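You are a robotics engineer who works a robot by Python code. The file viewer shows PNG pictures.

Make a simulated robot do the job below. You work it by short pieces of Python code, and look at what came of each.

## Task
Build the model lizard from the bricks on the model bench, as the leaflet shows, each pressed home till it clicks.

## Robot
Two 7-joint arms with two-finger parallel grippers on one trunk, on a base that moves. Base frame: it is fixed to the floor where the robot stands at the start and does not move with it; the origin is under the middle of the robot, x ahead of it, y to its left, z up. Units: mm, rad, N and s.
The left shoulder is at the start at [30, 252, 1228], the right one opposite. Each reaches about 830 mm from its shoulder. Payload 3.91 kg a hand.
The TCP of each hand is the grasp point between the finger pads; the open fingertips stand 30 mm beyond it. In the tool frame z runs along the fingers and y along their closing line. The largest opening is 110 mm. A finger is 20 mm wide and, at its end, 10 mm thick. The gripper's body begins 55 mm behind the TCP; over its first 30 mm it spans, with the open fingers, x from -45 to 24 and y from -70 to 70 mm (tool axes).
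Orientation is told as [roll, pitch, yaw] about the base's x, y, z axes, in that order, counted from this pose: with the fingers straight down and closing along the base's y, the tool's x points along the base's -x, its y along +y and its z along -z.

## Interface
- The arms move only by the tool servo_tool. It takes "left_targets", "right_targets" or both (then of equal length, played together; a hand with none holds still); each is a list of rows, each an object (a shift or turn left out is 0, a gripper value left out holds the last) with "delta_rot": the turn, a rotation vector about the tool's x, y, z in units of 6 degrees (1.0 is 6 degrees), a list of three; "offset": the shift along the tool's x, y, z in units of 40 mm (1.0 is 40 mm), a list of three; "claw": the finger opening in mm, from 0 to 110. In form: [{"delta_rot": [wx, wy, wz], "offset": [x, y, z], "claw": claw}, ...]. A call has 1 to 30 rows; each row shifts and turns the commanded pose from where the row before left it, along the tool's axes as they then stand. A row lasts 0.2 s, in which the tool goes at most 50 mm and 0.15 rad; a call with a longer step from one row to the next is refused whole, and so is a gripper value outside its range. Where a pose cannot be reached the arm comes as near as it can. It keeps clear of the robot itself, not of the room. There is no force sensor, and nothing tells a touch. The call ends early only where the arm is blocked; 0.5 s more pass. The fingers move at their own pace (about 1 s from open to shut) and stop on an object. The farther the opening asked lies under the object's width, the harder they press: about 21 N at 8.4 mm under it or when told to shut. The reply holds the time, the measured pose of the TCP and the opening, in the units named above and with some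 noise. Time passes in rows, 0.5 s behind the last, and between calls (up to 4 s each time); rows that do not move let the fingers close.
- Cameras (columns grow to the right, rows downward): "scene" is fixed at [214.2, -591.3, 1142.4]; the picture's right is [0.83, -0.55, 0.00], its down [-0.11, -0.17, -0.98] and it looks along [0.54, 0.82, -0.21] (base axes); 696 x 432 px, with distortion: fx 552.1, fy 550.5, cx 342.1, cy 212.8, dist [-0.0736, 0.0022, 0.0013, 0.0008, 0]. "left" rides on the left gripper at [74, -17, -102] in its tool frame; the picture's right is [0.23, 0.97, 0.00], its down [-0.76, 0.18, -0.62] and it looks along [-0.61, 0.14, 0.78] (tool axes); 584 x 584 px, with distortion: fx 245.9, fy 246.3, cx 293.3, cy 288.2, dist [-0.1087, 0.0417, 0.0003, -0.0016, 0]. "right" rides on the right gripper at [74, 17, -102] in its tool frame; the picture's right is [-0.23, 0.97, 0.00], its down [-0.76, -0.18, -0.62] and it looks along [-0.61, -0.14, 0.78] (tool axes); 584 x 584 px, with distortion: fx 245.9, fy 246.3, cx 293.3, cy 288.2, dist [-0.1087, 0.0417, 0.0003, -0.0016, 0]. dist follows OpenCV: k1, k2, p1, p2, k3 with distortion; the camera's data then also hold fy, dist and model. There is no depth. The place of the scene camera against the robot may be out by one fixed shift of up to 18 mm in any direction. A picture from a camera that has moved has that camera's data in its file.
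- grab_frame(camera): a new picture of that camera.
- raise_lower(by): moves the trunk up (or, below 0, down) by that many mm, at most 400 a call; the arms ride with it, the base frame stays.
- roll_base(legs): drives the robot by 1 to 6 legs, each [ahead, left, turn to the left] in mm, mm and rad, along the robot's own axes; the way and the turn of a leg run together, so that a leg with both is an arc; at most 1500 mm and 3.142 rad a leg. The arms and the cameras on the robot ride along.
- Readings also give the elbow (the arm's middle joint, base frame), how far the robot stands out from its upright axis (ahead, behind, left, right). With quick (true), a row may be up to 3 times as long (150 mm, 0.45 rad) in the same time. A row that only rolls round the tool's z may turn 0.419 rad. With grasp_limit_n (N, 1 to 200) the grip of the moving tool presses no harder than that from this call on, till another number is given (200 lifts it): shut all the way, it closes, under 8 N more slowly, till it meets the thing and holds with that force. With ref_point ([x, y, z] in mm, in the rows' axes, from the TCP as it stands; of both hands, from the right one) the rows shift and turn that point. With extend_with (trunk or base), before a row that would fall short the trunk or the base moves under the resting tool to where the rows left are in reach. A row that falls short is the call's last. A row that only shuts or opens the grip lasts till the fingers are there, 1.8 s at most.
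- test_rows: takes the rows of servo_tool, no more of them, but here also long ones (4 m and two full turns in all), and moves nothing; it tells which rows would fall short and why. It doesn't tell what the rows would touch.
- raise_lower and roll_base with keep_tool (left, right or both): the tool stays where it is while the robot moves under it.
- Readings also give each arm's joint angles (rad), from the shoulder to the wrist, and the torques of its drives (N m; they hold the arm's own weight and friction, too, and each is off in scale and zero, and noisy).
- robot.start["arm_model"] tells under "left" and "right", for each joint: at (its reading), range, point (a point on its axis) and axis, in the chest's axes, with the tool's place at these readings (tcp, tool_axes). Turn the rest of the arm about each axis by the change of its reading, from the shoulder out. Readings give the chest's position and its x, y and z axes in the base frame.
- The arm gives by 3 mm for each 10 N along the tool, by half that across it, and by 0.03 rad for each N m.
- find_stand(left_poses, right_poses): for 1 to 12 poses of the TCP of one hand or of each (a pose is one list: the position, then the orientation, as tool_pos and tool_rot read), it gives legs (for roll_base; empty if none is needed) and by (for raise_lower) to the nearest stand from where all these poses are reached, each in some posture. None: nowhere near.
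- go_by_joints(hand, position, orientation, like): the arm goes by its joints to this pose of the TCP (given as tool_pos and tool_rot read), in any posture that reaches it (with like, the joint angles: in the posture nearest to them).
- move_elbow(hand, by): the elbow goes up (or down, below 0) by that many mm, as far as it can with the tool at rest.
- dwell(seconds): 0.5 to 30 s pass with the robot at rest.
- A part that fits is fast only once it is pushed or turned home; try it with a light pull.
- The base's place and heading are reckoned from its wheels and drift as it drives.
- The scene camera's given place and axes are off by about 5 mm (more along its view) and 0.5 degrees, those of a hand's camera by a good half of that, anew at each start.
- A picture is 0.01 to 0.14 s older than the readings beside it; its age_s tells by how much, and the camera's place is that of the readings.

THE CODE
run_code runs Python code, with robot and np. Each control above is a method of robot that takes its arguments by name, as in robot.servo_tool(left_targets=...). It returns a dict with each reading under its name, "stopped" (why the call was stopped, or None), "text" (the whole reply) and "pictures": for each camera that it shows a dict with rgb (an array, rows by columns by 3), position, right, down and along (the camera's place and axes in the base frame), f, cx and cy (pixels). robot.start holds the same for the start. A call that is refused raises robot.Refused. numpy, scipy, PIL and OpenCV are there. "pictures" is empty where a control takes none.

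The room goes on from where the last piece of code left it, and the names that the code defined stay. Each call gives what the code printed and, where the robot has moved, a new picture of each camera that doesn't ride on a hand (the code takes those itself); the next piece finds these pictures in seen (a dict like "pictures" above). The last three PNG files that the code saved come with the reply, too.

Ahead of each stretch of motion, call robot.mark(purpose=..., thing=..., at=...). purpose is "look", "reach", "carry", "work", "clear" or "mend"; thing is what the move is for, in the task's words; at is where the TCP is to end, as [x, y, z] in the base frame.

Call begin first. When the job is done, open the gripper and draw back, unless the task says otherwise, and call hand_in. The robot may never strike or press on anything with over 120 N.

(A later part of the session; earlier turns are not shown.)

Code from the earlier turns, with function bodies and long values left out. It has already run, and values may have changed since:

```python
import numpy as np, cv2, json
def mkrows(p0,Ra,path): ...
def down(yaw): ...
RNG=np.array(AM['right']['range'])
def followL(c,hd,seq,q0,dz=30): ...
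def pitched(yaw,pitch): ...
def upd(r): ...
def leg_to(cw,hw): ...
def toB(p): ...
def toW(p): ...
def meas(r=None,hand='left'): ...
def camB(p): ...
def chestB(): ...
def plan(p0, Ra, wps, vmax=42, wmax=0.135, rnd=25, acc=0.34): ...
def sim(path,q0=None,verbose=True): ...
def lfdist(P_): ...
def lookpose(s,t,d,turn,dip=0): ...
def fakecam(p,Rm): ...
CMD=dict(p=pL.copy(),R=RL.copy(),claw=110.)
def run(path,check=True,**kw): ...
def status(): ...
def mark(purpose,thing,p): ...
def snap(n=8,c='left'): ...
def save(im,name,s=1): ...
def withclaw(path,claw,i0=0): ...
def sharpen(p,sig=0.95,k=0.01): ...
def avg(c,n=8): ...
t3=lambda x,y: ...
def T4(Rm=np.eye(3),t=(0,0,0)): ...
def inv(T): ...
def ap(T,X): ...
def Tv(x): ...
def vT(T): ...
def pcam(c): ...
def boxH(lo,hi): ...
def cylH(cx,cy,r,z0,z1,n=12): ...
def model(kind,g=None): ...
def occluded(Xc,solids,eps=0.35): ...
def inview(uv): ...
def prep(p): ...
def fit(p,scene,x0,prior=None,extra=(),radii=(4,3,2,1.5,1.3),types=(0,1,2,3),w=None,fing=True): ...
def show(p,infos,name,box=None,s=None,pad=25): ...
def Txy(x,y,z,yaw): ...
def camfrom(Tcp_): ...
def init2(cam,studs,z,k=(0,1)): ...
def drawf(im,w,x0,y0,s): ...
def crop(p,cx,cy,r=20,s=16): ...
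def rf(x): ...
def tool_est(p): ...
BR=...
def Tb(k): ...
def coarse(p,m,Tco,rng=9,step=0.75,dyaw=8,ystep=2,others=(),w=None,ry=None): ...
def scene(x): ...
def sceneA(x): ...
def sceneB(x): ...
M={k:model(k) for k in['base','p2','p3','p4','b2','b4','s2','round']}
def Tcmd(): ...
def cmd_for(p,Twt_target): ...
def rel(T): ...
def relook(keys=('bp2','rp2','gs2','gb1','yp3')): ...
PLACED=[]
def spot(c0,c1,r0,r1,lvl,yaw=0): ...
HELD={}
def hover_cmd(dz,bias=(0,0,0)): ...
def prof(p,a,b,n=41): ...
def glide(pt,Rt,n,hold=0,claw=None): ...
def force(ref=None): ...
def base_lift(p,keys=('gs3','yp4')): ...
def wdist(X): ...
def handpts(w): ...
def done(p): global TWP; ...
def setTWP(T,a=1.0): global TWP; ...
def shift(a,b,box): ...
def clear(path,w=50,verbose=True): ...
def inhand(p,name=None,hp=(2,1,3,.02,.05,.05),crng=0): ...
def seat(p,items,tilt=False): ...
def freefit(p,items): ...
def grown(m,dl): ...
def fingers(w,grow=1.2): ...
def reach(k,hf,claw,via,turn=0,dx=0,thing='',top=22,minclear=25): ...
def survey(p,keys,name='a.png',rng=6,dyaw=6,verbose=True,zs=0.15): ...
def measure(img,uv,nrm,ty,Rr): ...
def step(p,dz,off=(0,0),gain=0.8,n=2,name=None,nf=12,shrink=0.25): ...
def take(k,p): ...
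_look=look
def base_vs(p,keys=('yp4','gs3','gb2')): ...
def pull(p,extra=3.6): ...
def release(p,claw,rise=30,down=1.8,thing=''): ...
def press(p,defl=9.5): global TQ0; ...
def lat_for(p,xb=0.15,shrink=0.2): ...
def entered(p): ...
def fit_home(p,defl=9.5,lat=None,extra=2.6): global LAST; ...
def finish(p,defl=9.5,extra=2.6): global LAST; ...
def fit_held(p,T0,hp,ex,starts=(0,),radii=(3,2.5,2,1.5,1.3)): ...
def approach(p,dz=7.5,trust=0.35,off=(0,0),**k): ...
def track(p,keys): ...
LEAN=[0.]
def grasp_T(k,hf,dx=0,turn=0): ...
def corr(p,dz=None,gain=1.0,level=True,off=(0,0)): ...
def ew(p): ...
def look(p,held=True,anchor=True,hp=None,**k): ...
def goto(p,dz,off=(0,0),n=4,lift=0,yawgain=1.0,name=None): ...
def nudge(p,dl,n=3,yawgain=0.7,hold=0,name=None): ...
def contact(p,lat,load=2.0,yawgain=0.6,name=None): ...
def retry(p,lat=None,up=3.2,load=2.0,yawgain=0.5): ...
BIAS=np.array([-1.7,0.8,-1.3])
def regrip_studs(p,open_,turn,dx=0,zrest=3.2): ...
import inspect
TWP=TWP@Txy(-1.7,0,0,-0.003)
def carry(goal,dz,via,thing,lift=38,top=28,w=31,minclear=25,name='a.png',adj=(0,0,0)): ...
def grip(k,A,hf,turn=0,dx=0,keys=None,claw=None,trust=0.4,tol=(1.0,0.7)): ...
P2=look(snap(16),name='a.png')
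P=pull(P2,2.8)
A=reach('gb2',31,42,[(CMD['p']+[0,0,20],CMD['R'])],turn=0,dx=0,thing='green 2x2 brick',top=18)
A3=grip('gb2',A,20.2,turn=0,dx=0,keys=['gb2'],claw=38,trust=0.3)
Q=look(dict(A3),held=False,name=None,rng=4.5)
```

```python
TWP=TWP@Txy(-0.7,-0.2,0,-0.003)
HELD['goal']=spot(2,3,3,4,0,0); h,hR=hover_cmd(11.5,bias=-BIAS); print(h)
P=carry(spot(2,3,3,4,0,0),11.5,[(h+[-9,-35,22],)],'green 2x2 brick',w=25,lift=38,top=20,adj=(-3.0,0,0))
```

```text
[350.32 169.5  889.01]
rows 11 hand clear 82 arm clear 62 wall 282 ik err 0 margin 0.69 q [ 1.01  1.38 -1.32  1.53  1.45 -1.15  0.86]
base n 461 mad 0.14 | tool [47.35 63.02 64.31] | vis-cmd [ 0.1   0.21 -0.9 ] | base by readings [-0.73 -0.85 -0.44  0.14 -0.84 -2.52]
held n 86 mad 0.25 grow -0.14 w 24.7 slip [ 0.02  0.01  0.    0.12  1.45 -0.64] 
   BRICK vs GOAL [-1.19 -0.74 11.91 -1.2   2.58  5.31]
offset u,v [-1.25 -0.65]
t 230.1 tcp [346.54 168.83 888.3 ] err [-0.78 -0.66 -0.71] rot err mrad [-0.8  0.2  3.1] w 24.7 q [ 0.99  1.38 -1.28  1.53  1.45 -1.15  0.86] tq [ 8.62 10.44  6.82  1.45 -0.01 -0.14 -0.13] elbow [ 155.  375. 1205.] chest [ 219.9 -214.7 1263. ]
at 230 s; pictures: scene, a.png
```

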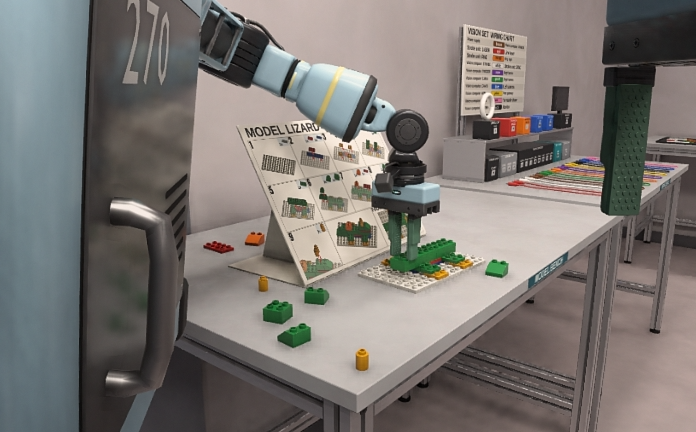

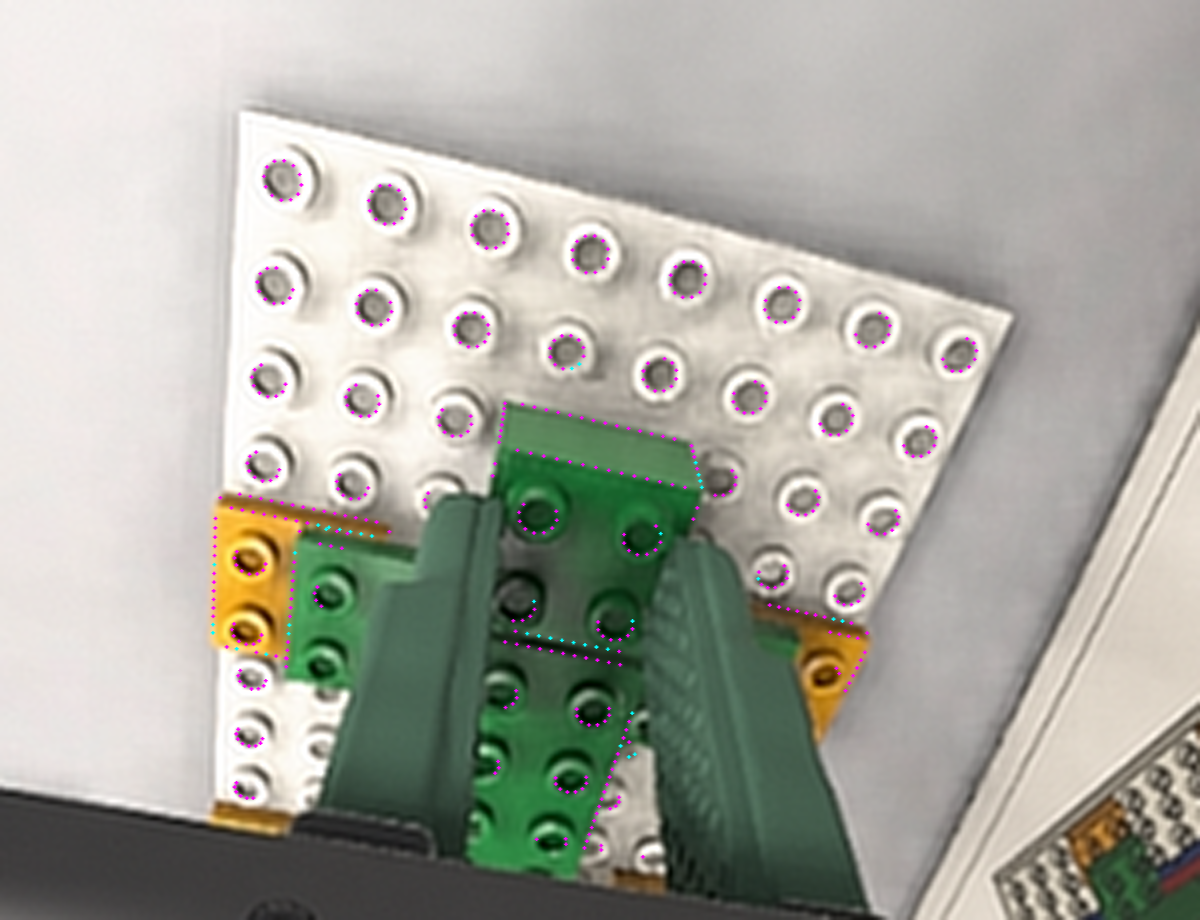

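```python
P=nudge(P,[0.6,0.25,-6.6],5,yawgain=0.5); status()
```

```text
cmd [ 0.6   0.25 -6.6 ] -> offset u,v [-1.89  0.13] z 5.91 rot [-0.45  1.19  6.02] vis-cmd [-1.2   0.76 -0.3 ]
t 231.3 tcp [345.79 170.12 881.3 ] err [-2.11  0.4  -1.11] rot err mrad [-1.2  0.5  5.8] w 24.7 q [ 0.98  1.38 -1.29  1.52  1.45 -1.14  0.86] tq [ 8.92 10.55  6.64  0.77 -0.01 -0.12 -0.1 ] elbow [ 156.  373. 1205.] chest [ 219.9 -214.7 1263. ]
at 231 s; pictures: scene
```

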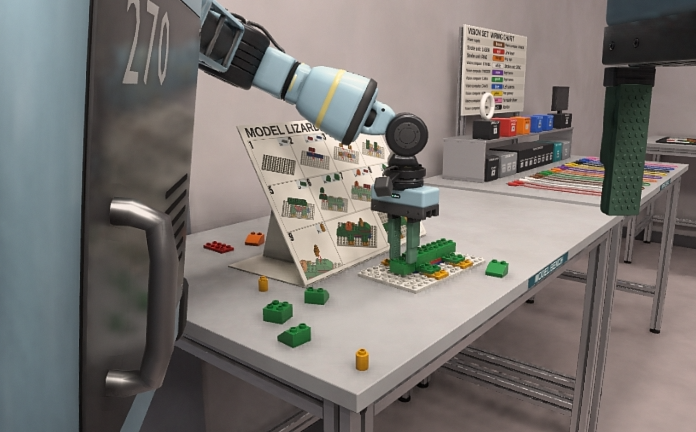

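```python
ok=fit_home(P,10.0,lat=np.array([1.8,-0.2])); P=LAST; print(ok); status()
save(P['rgb'][130:330,200:400],'a.png',5)
```

```text
lateral [ 1.8 -0.2]
contact: lat [ 1.8 -0.2] -> offset u,v [-0.01  0.05] z 3.20 rot [-2.65 -1.36 -2.47] vis-cmd [-1.23  0.99  1.9 ]
press: tool [48.34 63.82 52.26] dropped 3.35 vis-cmd [-1.23  0.92  9.85] F 20.1 w 24.6 brick [ 0.03  0.01 -0.15 -2.35 -1.53 -1.59]
  seat gb2 dz 0.11 tilt [-0.  0.] sd 0.10 n 83 mad 0.29
pull: hand moved against base [-0.06 -0.03 -0.37] base by readings [-1.38 -1.47  1.73  1.51  8.78 -3.67] brick [ 0.09 -0.02 -0.36 -0.75 -1.13 -0.7 ] F -2.8
True
t 234.6 tcp [347.14 168.75 878.  ] err [-2.56 -0.76 -0.66] rot err mrad [-2.3  3.6  0.4] w 24.8 q [ 0.97  1.36 -1.28  1.51  1.45 -1.14  0.84] tq [10.14 11.    7.32  0.52 -0.04 -0.15 -0.14] elbow [ 157.  372. 1202.] chest [ 219.6 -214.4 1262.1]
at 235 s; pictures: scene, a.png
```

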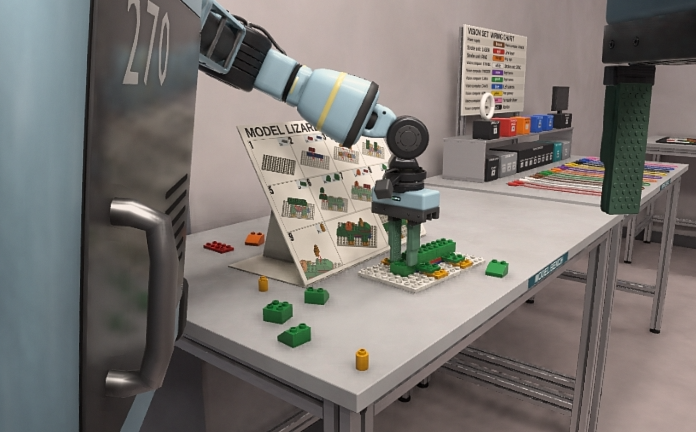

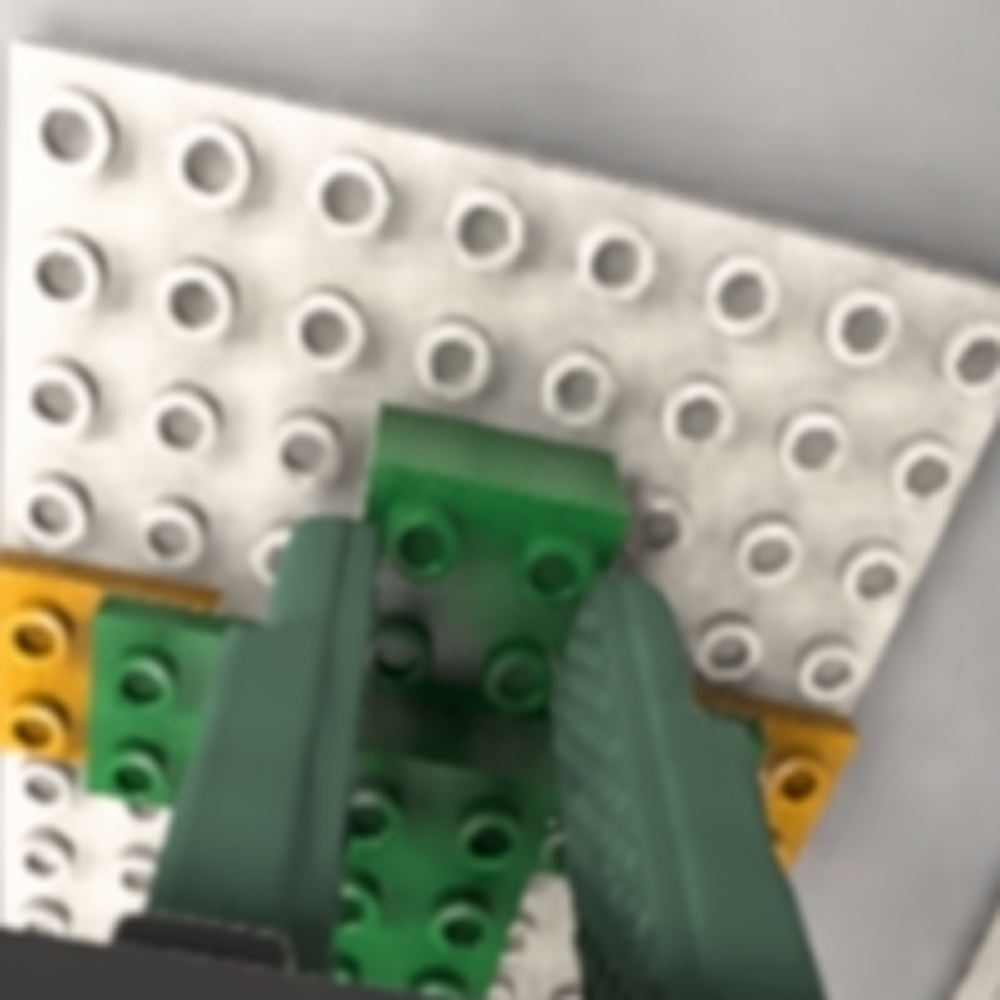

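```python
P=look(snap(16),name=None,verbose=False); print(P['Tpt'][:3,3],P['Twt'][:3,3]-P['cmd'])
seat(P,[('gb2','b2',HELD['goal'])]+[x for x in PLACED if x[0] in('gB2','gp4','gp3','yp1','yp2')]); print(base_vs(P,('gs3','gs1')))
def trypath(k,hf,claw,via,turn=0,dx=0,top=22):
    T=grasp_T(k,hf,dx,turn); tp,tR=T[:3,3]-BIAS,T[:3,:3]
    wps=[(np.array(v[0],float),v[1] if len(v)>1 else tR) for v in via]+[(tp+[0,0,top],tR),(tp,tR)]
    path=withclaw(plan(CMD['p'],CMD['R'],wps,rnd=24),claw); clear(path,claw); print(k,robot.test_rows(left_targets=mkrows(CMD['p'],CMD['R'],path[:30]))['text'][:300])
trypath('gs3',31,46,[(CMD['p']+[0,0,28],CMD['R'])],0,-3,14)
trypath('gs2',31,46,[(CMD['p']+[0,0,20],CMD['R'])],0,-3,10)
```

```text
[48.28 63.8  51.89] [-1.29  0.91 -2.97]
  seat gb2 dz -0.02 tilt [-0.  0.] sd 0.09 n 83 mad 0.27
  seat yp2 dz 0.04 tilt [0. 0.] sd 0.15 n 21 mad 0.20
  seat yp1 dz 0.12 tilt [0. 0.] sd 0.08 n 53 mad 0.17
  seat gp4 not seen
  seat gp3 dz -0.05 tilt [-0. -0.] sd 0.15 n 28 mad 0.27
  seat gB2 dz 0.11 tilt [0. 0.] sd 0.09 n 43 mad 0.22
[]
rows 8 hand clear 74 arm clear 60 wall 286 ik err 0 margin 0.25 q [ 1.3   0.63 -1.22  0.29  1.37 -1.3   0.47]
gs3 every row is in reach
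rows 15 hand clear 74 arm clear 60 wall 244 ik err 0 margin 0.00 q [ 0.77  1.46 -1.49  2.5   0.78 -1.19  0.32]
gs2 every row is in reach
at 235 s; pictures: scene
```

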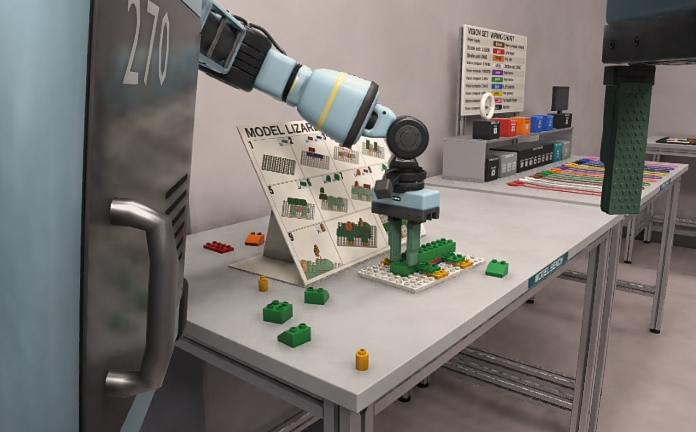

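```python
for L in (0,4,7,10):
    LEAN[0]=L; print('lean',L); trypath('gs3',10,46,[(CMD['p']+[0,0,28],CMD['R'])],0,-3,35)
LEAN[0]=0
trypath('gs2',10,46,[(CMD['p']+[0,0,20],CMD['R'])],0,-3,30)
```

```text
lean 0
rows 8 hand clear 75 arm clear 60 wall 286 ik err 10 margin 0.17 q [ 1.26  0.65 -1.21  0.33  1.37 -1.27  0.5 ]
gs3 left hand would fall short: row 8 (row 8: the arm is stretched; short by 11.0 mm and 0.0 rad; the last pose is in reach with the trunk moved by -100.0 mm; with extend_with the robot looks for a place from which the rows are in reach)
lean 4
rows 8 hand clear 75 arm clear 60 wall 286 ik err 0 margin 0.47 q [ 1.22  0.72 -1.22  0.51  1.33 -1.22  0.61]
gs3 every row is in reach
lean 7
rows 8 hand clear 75 arm clear 60 wall 286 ik err 0 margin 0.63 q [ 1.19  0.79 -1.23  0.66  1.29 -1.18  0.72]
gs3 every row is in reach
lean 10
rows 8 hand clear 75 arm clear 60 wall 286 ik err 0 margin 0.74 q [ 1.17  0.83 -1.24  0.78  1.24 -1.15  0.81]
gs3 every row is in reach
rows 15 hand clear 74 arm clear 59 wall 244 ik err 0 margin 0.01 q [ 0.74  1.42 -1.52  2.45  0.74 -1.16  0.33]
gs2 every row is in reach
at 235 s; pictures: scene
```

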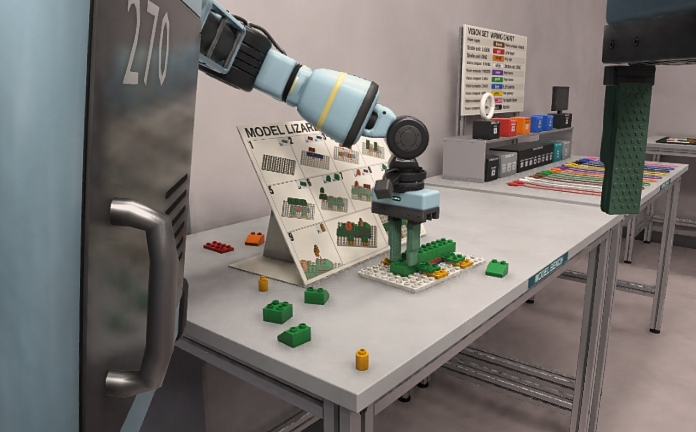

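```python
release(P,36,down=1.6,thing='green 2x2 brick'); LEAN[0]=6
TWP=TWP@Txy(-0.3,-0.3,0,-0.001)
A=reach('gs3',30,46,[(CMD['p']+[-2,0,40],CMD['R'])],turn=0,dx=-2,thing='green slope',top=14)
inf=survey(A,['gs3'],name='a.png')
save(A['rgb'],'b.png',2)
```

```text
rows 8 hand clear 74 arm clear 60 wall 283 ik err 0 margin 0.68 q [ 1.22  0.81 -1.23  0.71  1.3  -1.24  0.73]
t 237.6 tcp [469.5   47.61 878.9 ] err [-0.45 -0.87 -1.72] rot err mrad [-2.2  2.6 -2.3] w 45.6 q [ 1.22  0.81 -1.25  0.7   1.32 -1.23  0.73] tq [16.28  6.65  4.1   1.54 -0.09 -0.04 -0.1 ] elbow [ 196.  198. 1152.] chest [ 219.1 -214.1 1261.7]
plane dz -0.02 tilt [ 0.03 -0.02] mad 0.14
  gs3 [469.43  49.08] yaw 4.5 n 138 mad 0.14 moved [-0.21 -0.31]
at 238 s; pictures: scene, a.png, b.png
```

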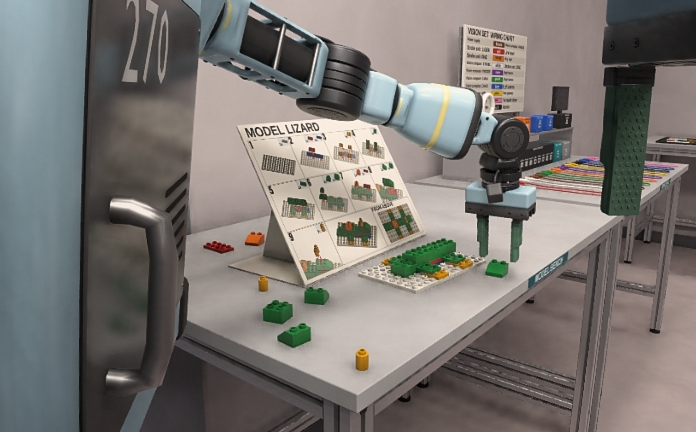

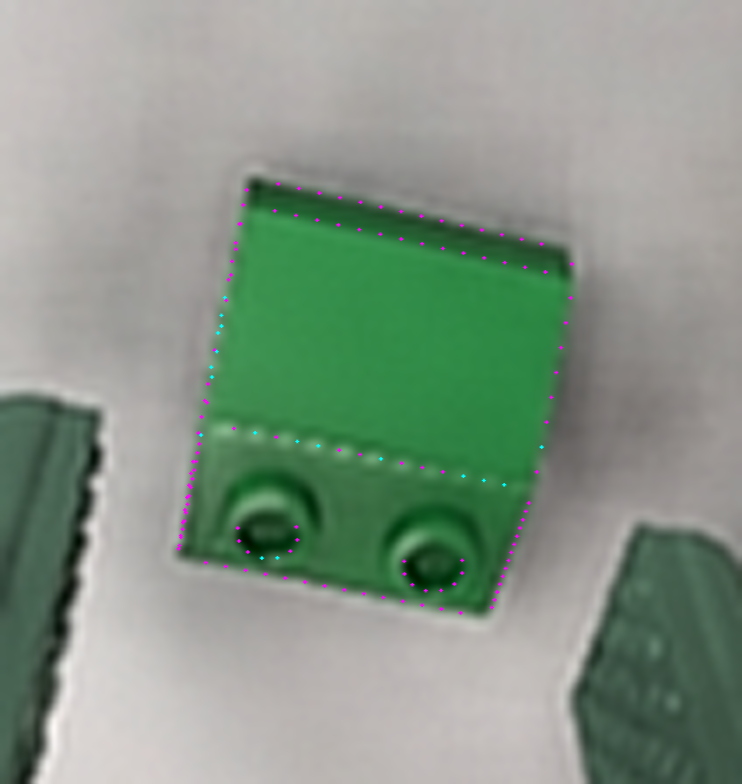

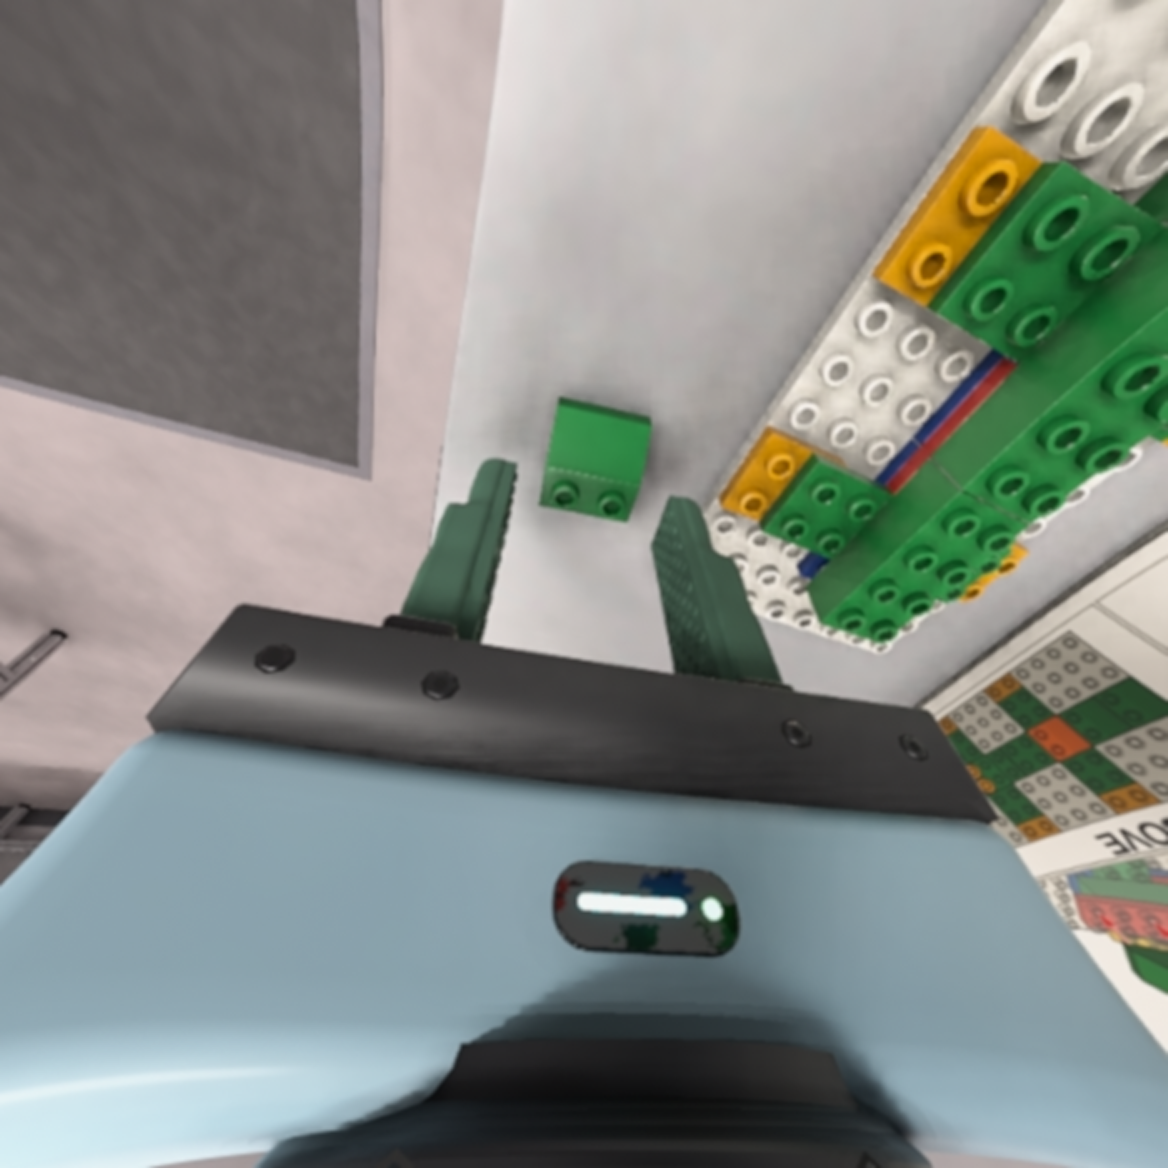

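```python
Q=look(dict(A),held=False,name=None,rng=4.5); seat(Q,[x for x in PLACED if x[0] in('gp2','gp3','gB1','gB2','yp1','yp3')])
A3=grip('gs3',A,10.5,turn=0,dx=-2,keys=['gs3'],claw=42,trust=0.3,tol=(2.0,1.5)); status()
save(A3['rgb'][130:330,200:400],'a.png',4)
```

```text
base n 937 mad 0.21 | tool [178.24 -48.19  54.93] | vis-cmd [-0.75  0.04 -1.89] | base by readings [ 0.26 -0.03  0.35  0.72  0.31 -2.02]
  seat yp3 dz -0.09 tilt [0. 0.] sd 0.10 n 21 mad 0.22
  seat yp1 dz 0.05 tilt [0. 0.] sd 0.06 n 69 mad 0.21
  seat gp3 dz 0.01 tilt [0. 0.] sd 0.04 n 98 mad 0.21
  seat gp2 dz -0.06 tilt [-0. -0.] sd 0.05 n 97 mad 0.14
  seat gB1 dz 0.07 tilt [0. 0.] sd 0.03 n 137 mad 0.22
  seat gB2 dz 0.03 tilt [ 0. -0.] sd 0.03 n 83 mad 0.21
before closing, off by [-0.62  0.31 -0.68]
w 30.5
plane dz -0.04 tilt [-0.01 -0.02] mad 0.20
  gs3 [468.94  49.63] yaw 4.3 n 82 mad 0.20 moved [-0.1  -0.04]
brick in tool [ -3.9    0.3  -43.36  -2.59 108.67  -1.34]
t 239.4 tcp [468.47  48.67 860.4 ] err [-0.98  0.1  -0.89] rot err mrad [-1.2  0.3 -2.4] w 30.5 q [ 1.2   0.78 -1.25  0.65  1.31 -1.19  0.71] tq [16.76  6.06  3.74  1.3  -0.03 -0.1  -0.12] elbow [ 192.  191. 1145.] chest [ 219.1 -214.1 1261.6]
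at 239 s; pictures: scene, a.png
```

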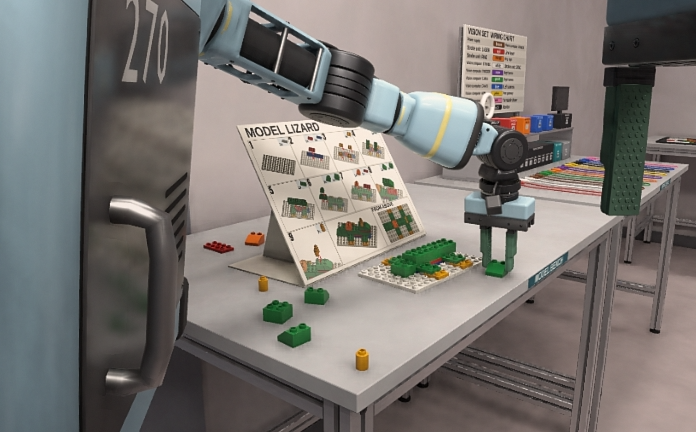

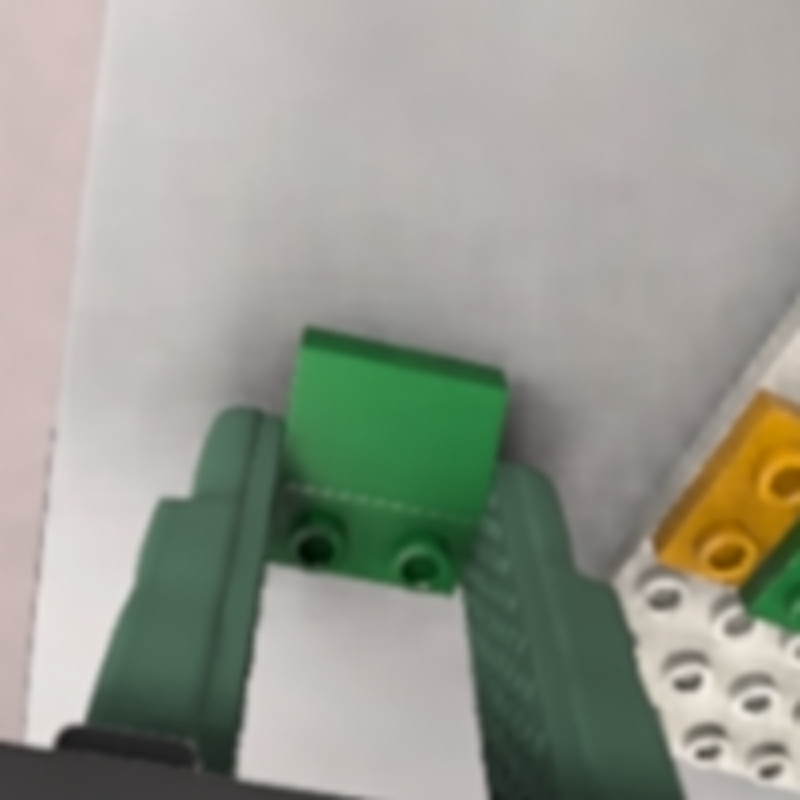

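```python
HELD['goal']=spot(0,1,3,4,0,0); h,hR=hover_cmd(11.5,bias=-BIAS); print(h)
P=carry(spot(0,1,3,4,0,0),11.5,[(h+[2,-50,25],)],'green slope',w=31,lift=42,top=22,adj=(-2.6,0,0))
```

```text
[316.82 171.6  880.12]
rows 13 hand clear 72 arm clear 59 wall 260 ik err 0 margin 0.66 q [ 0.93  1.46 -1.33  1.75  1.28 -1.02  1.07]
base n 227 mad 0.18 | tool [12.12 64.47 55.35] | vis-cmd [-2.09  1.91 -0.97] | base by readings [-0.34 -0.49  0.87  7.61 -5.29  0.94]
held n 75 mad 0.20 grow -0.07 w 30.5 slip [-0.02  0.01 -0.01 -0.16 -0.33 -0.22] 
   BRICK vs GOAL [-3.32  0.67 11.82 -5.36  5.23  1.18]
offset u,v [-3.26  0.92]
t 242.4 tcp [311.32 172.62 881.4 ] err [-2.9   1.02  1.28] rot err mrad [2.5 0.5 3.3] w 30.5 q [ 0.93  1.47 -1.33  1.75  1.28 -1.02  1.08] tq [ 7.2  10.84  6.34  1.42 -0.14 -0.06 -0.08] elbow [ 141.  394. 1217.] chest [ 220.4 -216.  1260.2]
at 242 s; pictures: scene, a.png
```

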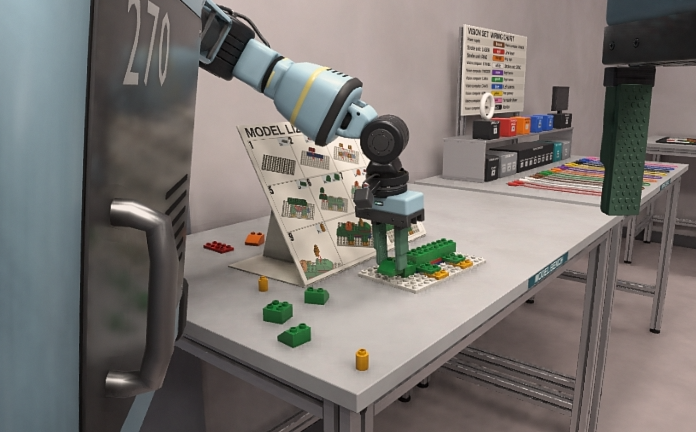

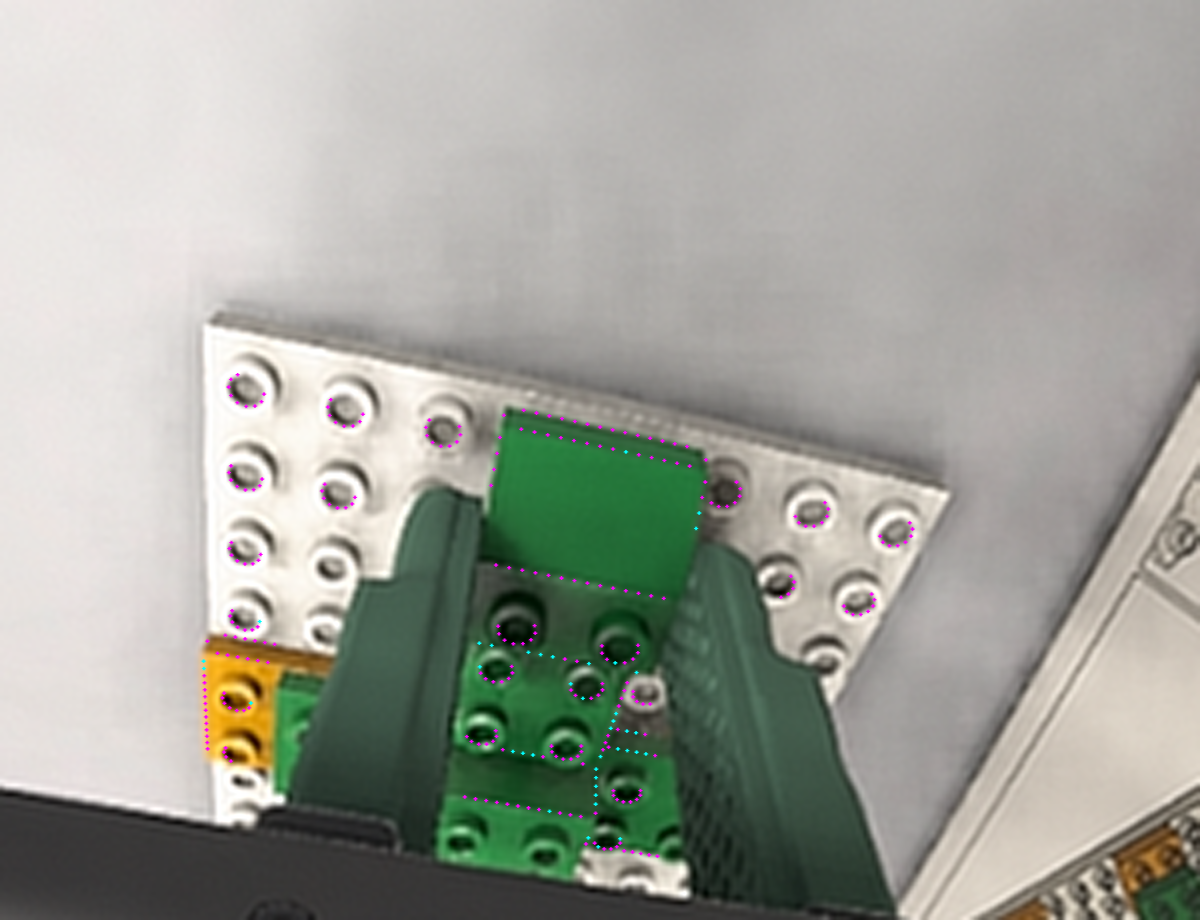

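```python
src=inspect.getsource(_look).replace('def look(','def _look(').replace('prior=[3,3,2,.01,.01,.02,.1]','prior=[3,3,2,TP[0],TP[0],.02,.1]')
TP=[0.01]; LOOKSRC=src; exec(src)
for tp in (0.01,0.002,0.0007):
    TP[0]=tp; P=look(snap(16),name=None); print(ew(P),P['inf']['sd'])
```

```text
base n 227 mad 0.18 | tool [12.12 64.5  55.36] | vis-cmd [-2.08  1.94 -0.96] | base by readings [-0.32 -0.5   0.84  7.96 -5.35  1.19]
held n 75 mad 0.21 grow -0.07 w 30.5 slip [-0.02  0.01 -0.01 -0.03 -0.31 -0.29] 
   BRICK vs GOAL [-3.33  0.67 11.83 -5.6   5.31  0.86]
[-3.26  0.92] [0.07 0.06 0.14 0.   0.   0.   0.05]
base n 228 mad 0.19 | tool [11.95 64.15 55.27] | vis-cmd [-2.28  1.61 -1.06] | base by readings [-0.54 -0.39  1.29  3.1  -1.64 -1.6 ]
held n 73 mad 0.21 grow -0.07 w 30.5 slip [-0.02  0.01 -0.01 -0.04 -0.33 -0.29] 
   BRICK vs GOAL [-3.33  0.54 11.73 -0.74  1.58  3.66]
[-3.28  0.8 ] [0.07 0.06 0.12 0.   0.   0.   0.05]
base n 229 mad 0.18 | tool [11.88 63.98 55.25] | vis-cmd [-2.36  1.44 -1.08] | base by readings [-0.63 -0.34  1.49  0.59 -0.23 -2.9 ]
held n 76 mad 0.22 grow -0.07 w 30.5 slip [-0.02  0.01 -0.01 -0.09 -0.31 -0.25] 
   BRICK vs GOAL [-3.34  0.48 11.72  1.72  0.19  4.99]
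[-3.29  0.73] [0.07 0.05 0.09 0.   0.   0.   0.05]
at 242 s; pictures: none, as the robot has not moved
```

```python
TP[0]=0.002; P=look(snap(16),name=None,verbose=False)
P=nudge(P,[1.8,-0.1,-6.4],5,yawgain=0.5); status()
```

```text
cmd [ 1.8 -0.1 -6.4] -> offset u,v [-1.18  1.11] z 5.48 rot [1.26 2.07 3.92] vis-cmd [-1.97  1.9  -0.92]
t 243.6 tcp [314.52 172.12 872.9 ] err [-1.48  0.63 -0.82] rot err mrad [2.3 1.1 4.2] w 30.5 q [ 0.93  1.46 -1.34  1.74  1.27 -1.01  1.07] tq [ 7.41 10.98  6.7   1.05 -0.09 -0.11 -0.07] elbow [ 145.  394. 1220.] chest [ 220.5 -215.9 1260.2]
at 244 s; pictures: scene
```

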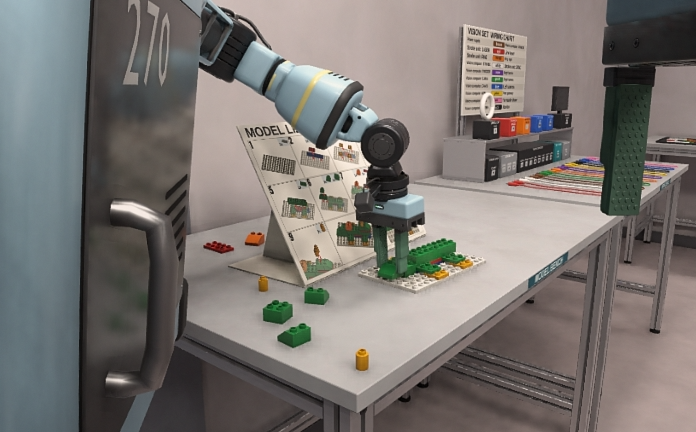

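```python
ok=fit_home(P,10.0,lat=np.array([1.15,-0.9])); P=LAST; print(ok); status()
save(P['rgb'][130:330,200:400],'a.png',5)
```

```text
lateral [ 1.15 -0.9 ]
contact: lat [ 1.15 -0.9 ] -> offset u,v [ 0.65 -1.  ] z 3.63 rot [-1.88 -2.96 -3.74] vis-cmd [-1.48  0.82  1.7 ]
NOT ENTERED
False
t 244.6 tcp [316.25 170.31 870.9 ] err [-0.86 -0.31  1.66] rot err mrad [ 0.7 -2.   0.3] w 30.5 q [ 0.92  1.45 -1.33  1.72  1.27 -1.    1.06] tq [ 6.09  9.23  4.85  0.53  0.06  0.06 -0.16] elbow [ 143.  395. 1216.] chest [ 219.9 -216.2 1260.3]
at 245 s; pictures: scene, a.png
```

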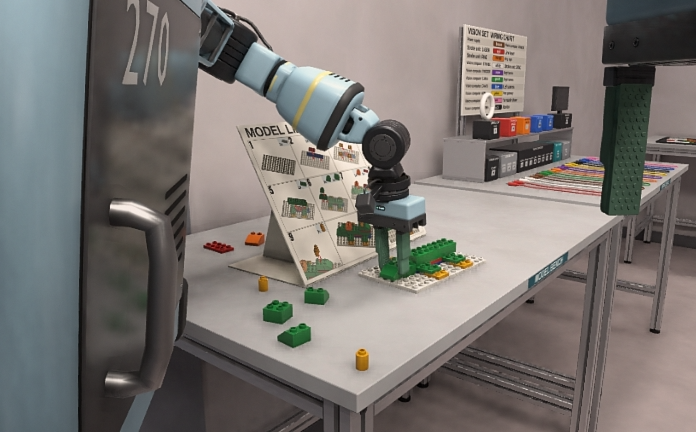

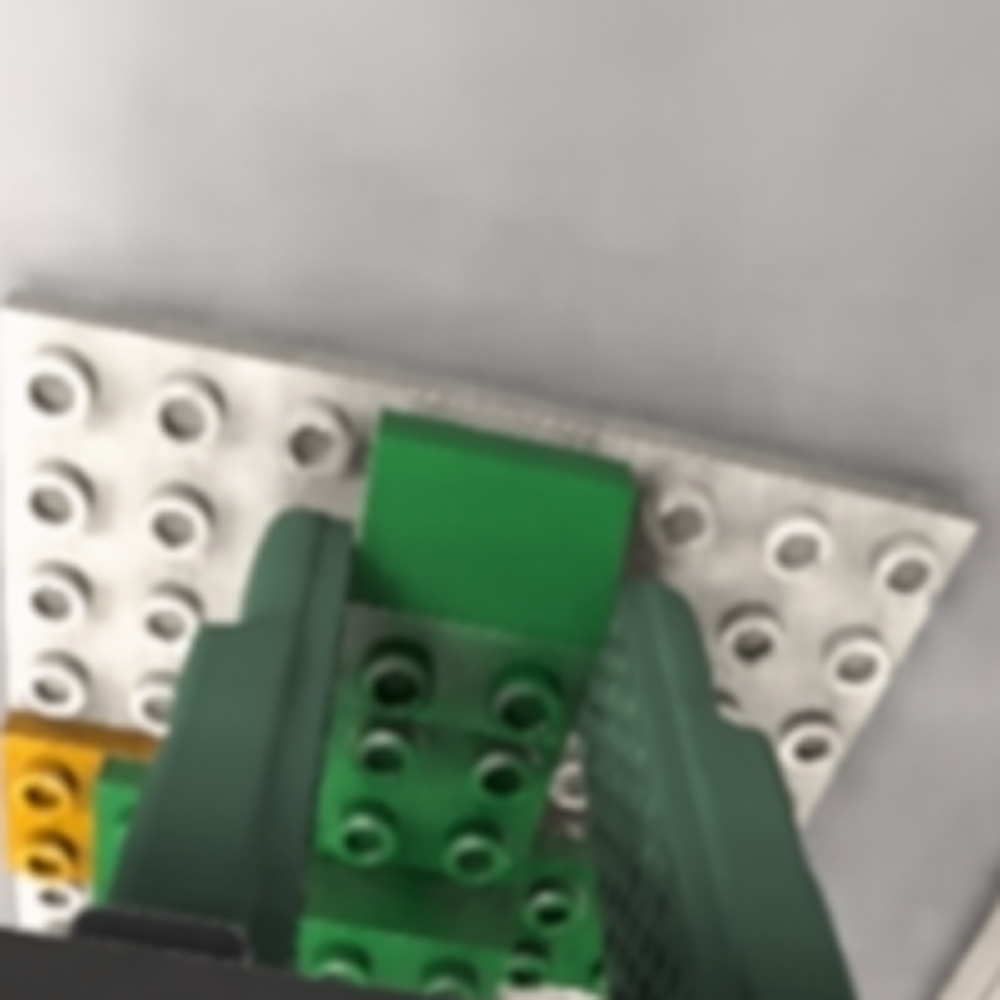

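```python
P=retry(P,lat=[-0.45,0.95]); status()
```

```text
retry: lat [-0.45  0.95] -> offset u,v [0.41 0.17] z 2.86 rot [-4.08 -2.06 -1.29] vis-cmd [-1.24  1.2   0.94]
t 246.3 tcp [316.84 171.49 870.5 ] err [ 0.13 -0.05  1.26] rot err mrad [-1.9 -2.7 -2.8] w 30.5 q [ 0.92  1.45 -1.33  1.72  1.27 -0.99  1.06] tq [ 7.06 11.32  5.8   1.    0.02 -0.25 -0.11] elbow [ 145.  393. 1218.] chest [ 220.  -216.2 1260.3]
at 246 s; pictures: scene
```

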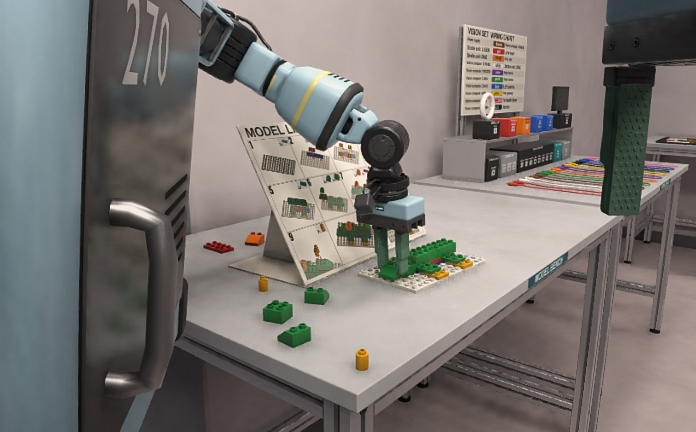

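```python
ok=finish(P,10.0,2.7); P=LAST; print(ok); status()
seat(P,[('gs3','s2',HELD['goal'])]+[x for x in PLACED if x[0] in('gb2','gB2')])
save(P['rgb'][130:330,200:400],'a.png',5)
```

```text
press: tool [15.32 63.7  42.78] dropped 3.60 vis-cmd [-1.43  0.95  9.26] F 15.0 w 30.5 brick [ 0.6   0.11 -0.72 -0.38 -9.17  0.92]
  seat gs3 dz 0.25 tilt [0. 0.] sd 0.07 n 71 mad 0.22
pull: hand moved against base [0.23 0.19 0.14] base by readings [-0.63  0.27  1.25  2.18  2.7  -2.7 ] brick [-0.03  0.09  0.14 -3.16  6.74 -3.26] F -7.8
True
t 248.3 tcp [315.29 173.56 868.  ] err [-1.41  2.01 -1.28] rot err mrad [-0.6  1.2 -1.7] w 30.5 q [ 0.91  1.45 -1.33  1.72  1.27 -1.    1.06] tq [ 8.51 11.26  7.03  1.27 -0.01 -0.14 -0.16] elbow [ 140.  396. 1216.] chest [ 219.4 -214.4 1260.7]
  seat gs3 dz 0.35 tilt [-0.  0.] sd 0.07 n 72 mad 0.31
  seat gB2 dz 0.30 tilt [-0. -0.] sd 5.00 n 2 mad 0.51
  seat gb2 dz -0.03 tilt [0. 0.] sd 0.09 n 43 mad 0.29
at 248 s; pictures: scene, a.png
```

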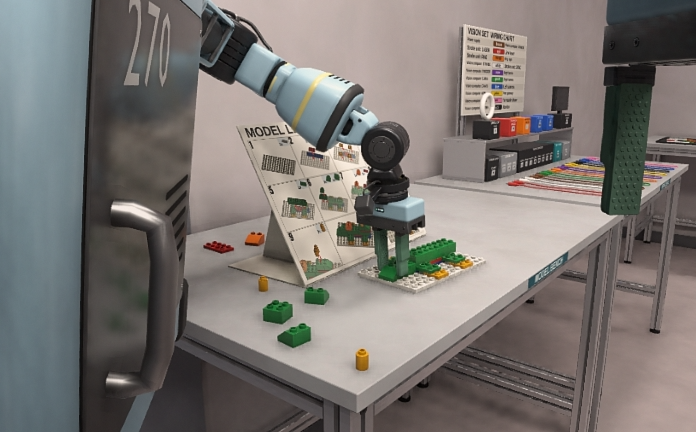

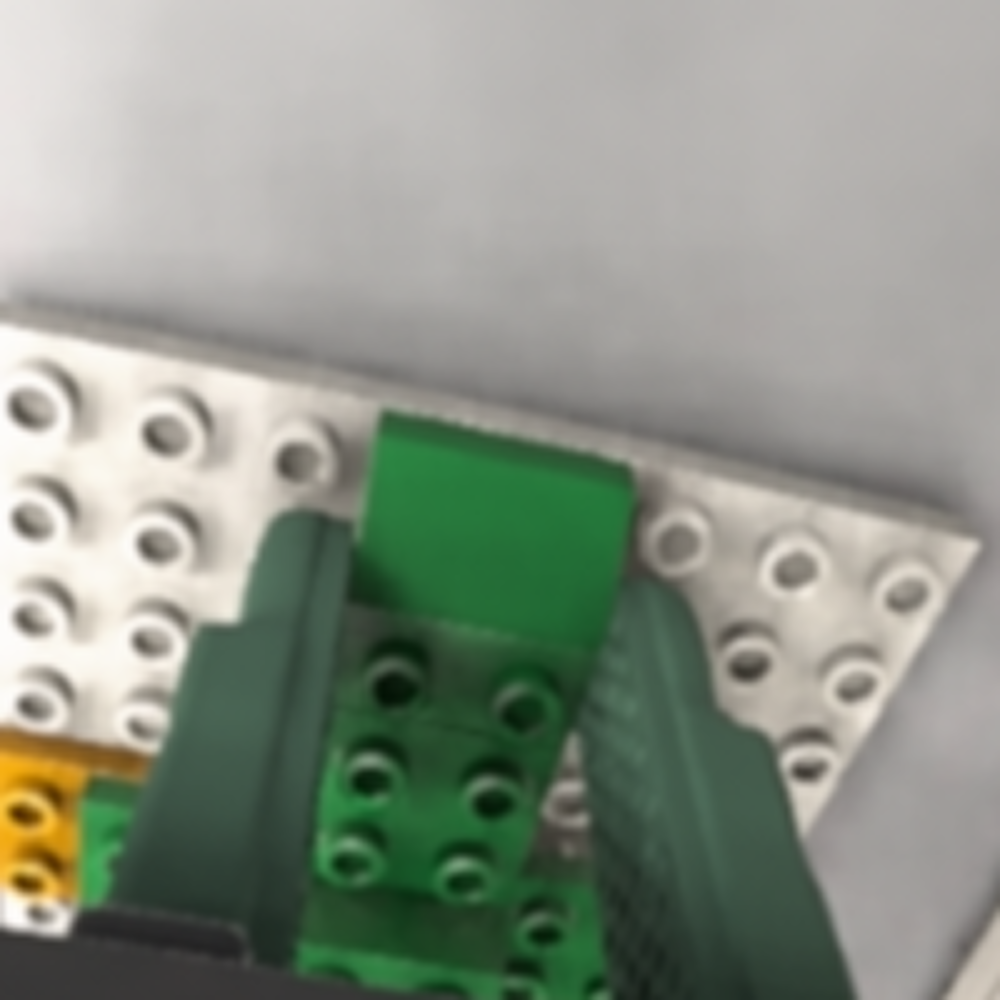

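```python
m=M['s2']; print({t:(m['X'][m['ty']==t][:,2].min().round(2),m['X'][m['ty']==t][:,2].max().round(2),(m['ty']==t).sum()) for t in np.unique(m['ty'])})
def seat2(p,items,types=(0,1,2,3),free=(2,)):
    for n,k,T in items:
        ex=[(M[k2],p['Tcp']@T2) for n2,k2,T2 in PLACED if n2!=n]+([(M[HELD['kind']],p['Tcp']@HELD['goal'])] if HELD and HELD['k']!=n else [])
        try:
            x,inf=fit(p,lambda x:[(M[k],p['Tcp']@T@Tv([x[0],x[1],x[2],0,0,0]))],[0,0,0],prior=[5 if i in free else 1e-4 for i in range(3)],extra=ex,radii=(2,1.5,1.3),types=types)
            print('  ',n,types,x,'sd',inf['sd'],'n %d mad %.2f'%(inf['n'],inf['mad']))
        except Exception as e: print('  ',n,types,'not seen')
P=look(snap(24),name='a.png',verbose=False)
it=[('gs3','s2',HELD['goal'])]+[x for x in PLACED if x[0] in('gb2',)]
for t in np.unique(m['ty']): seat2(P,it,types=(int(t),))
```

```text
{np.int64(0): (np.float64(23.2), np.float64(23.2), np.int64(24)), np.int64(1): (np.float64(6.47), np.float64(18.87), np.int64(86)), np.int64(2): (np.float64(0.55), np.float64(0.55), np.int64(56)), np.int64(3): (np.float64(1.73), np.float64(17.47), np.int64(18))}
   gs3 (0,) [ 0.   -0.    0.25] sd [0.   0.   0.12] n 16 mad 0.20
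   gb2 (0,) [ 0.   -0.   -0.05] sd [0.   0.   0.09] n 31 mad 0.25
   gs3 (1,) [0.  0.  0.4] sd [0.   0.   0.11] n 34 mad 0.36
   gb2 (1,) [0.  0.  0.5] sd [0.   0.   0.35] n 12 mad 0.41
   gs3 (2,) [0.   0.   0.46] sd [0.   0.   0.13] n 20 mad 0.17
   gb2 (2,) not seen
   gs3 (3,) [-0.  0.  0.] sd [0. 0. 5.] n 2 mad 0.21
   gb2 (3,) not seen
at 248 s; pictures: a.png
```

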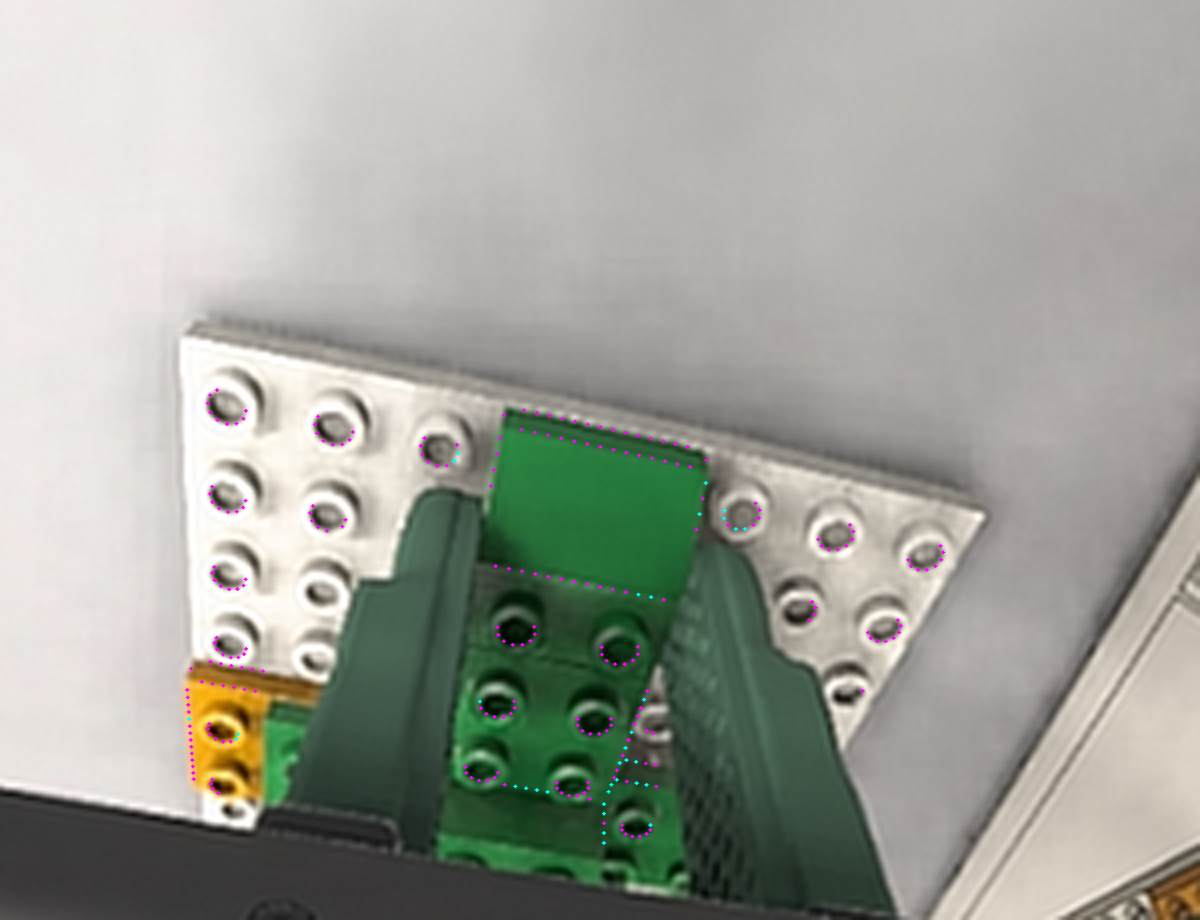

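```python
release(P,41,down=1.5,thing='green slope'); LEAN[0]=0
BR['gs2'][1:3]=[48,143.5]
A=reach('gs2',28,46,[(CMD['p']+[-4,0,24],CMD['R'])],turn=0,dx=-2,thing='green slope',top=5)
inf=survey(A,['gs2','gb1'],name='a.png')
save(A['rgb'],'b.png',2)
```

```text
rows 15 hand clear 66 arm clear 58 wall 241 ik err 0 margin 0.02 q [ 0.76  1.46 -1.49  2.49  0.78 -1.17  0.31]
t 252.6 tcp [ 49.03 139.81 878.6 ] err [-0.51 -0.89 -0.2 ] rot err mrad [-4.2 -2.7  1.4] w 45.3 q [ 0.82  1.46 -1.56  2.49  0.77 -1.17  0.32] tq [ 3.86  8.79  3.36  4.68  0.13 -0.08 -0.17] elbow [ 137.  399. 1210.] chest [ 218.7 -213.7 1262.1]
plane dz 0.04 tilt [-0.04  0.14] mad 0.20
  gs2 [ 46.69 142.14] yaw -94.8 n 118 mad 0.15 moved [-1.31 -1.36]
  gb1 [ 83.83 211.42] yaw 15.8 n 123 mad 0.26 moved [ 0.33 -0.1 ]
at 253 s; pictures: scene, a.png, b.png
```

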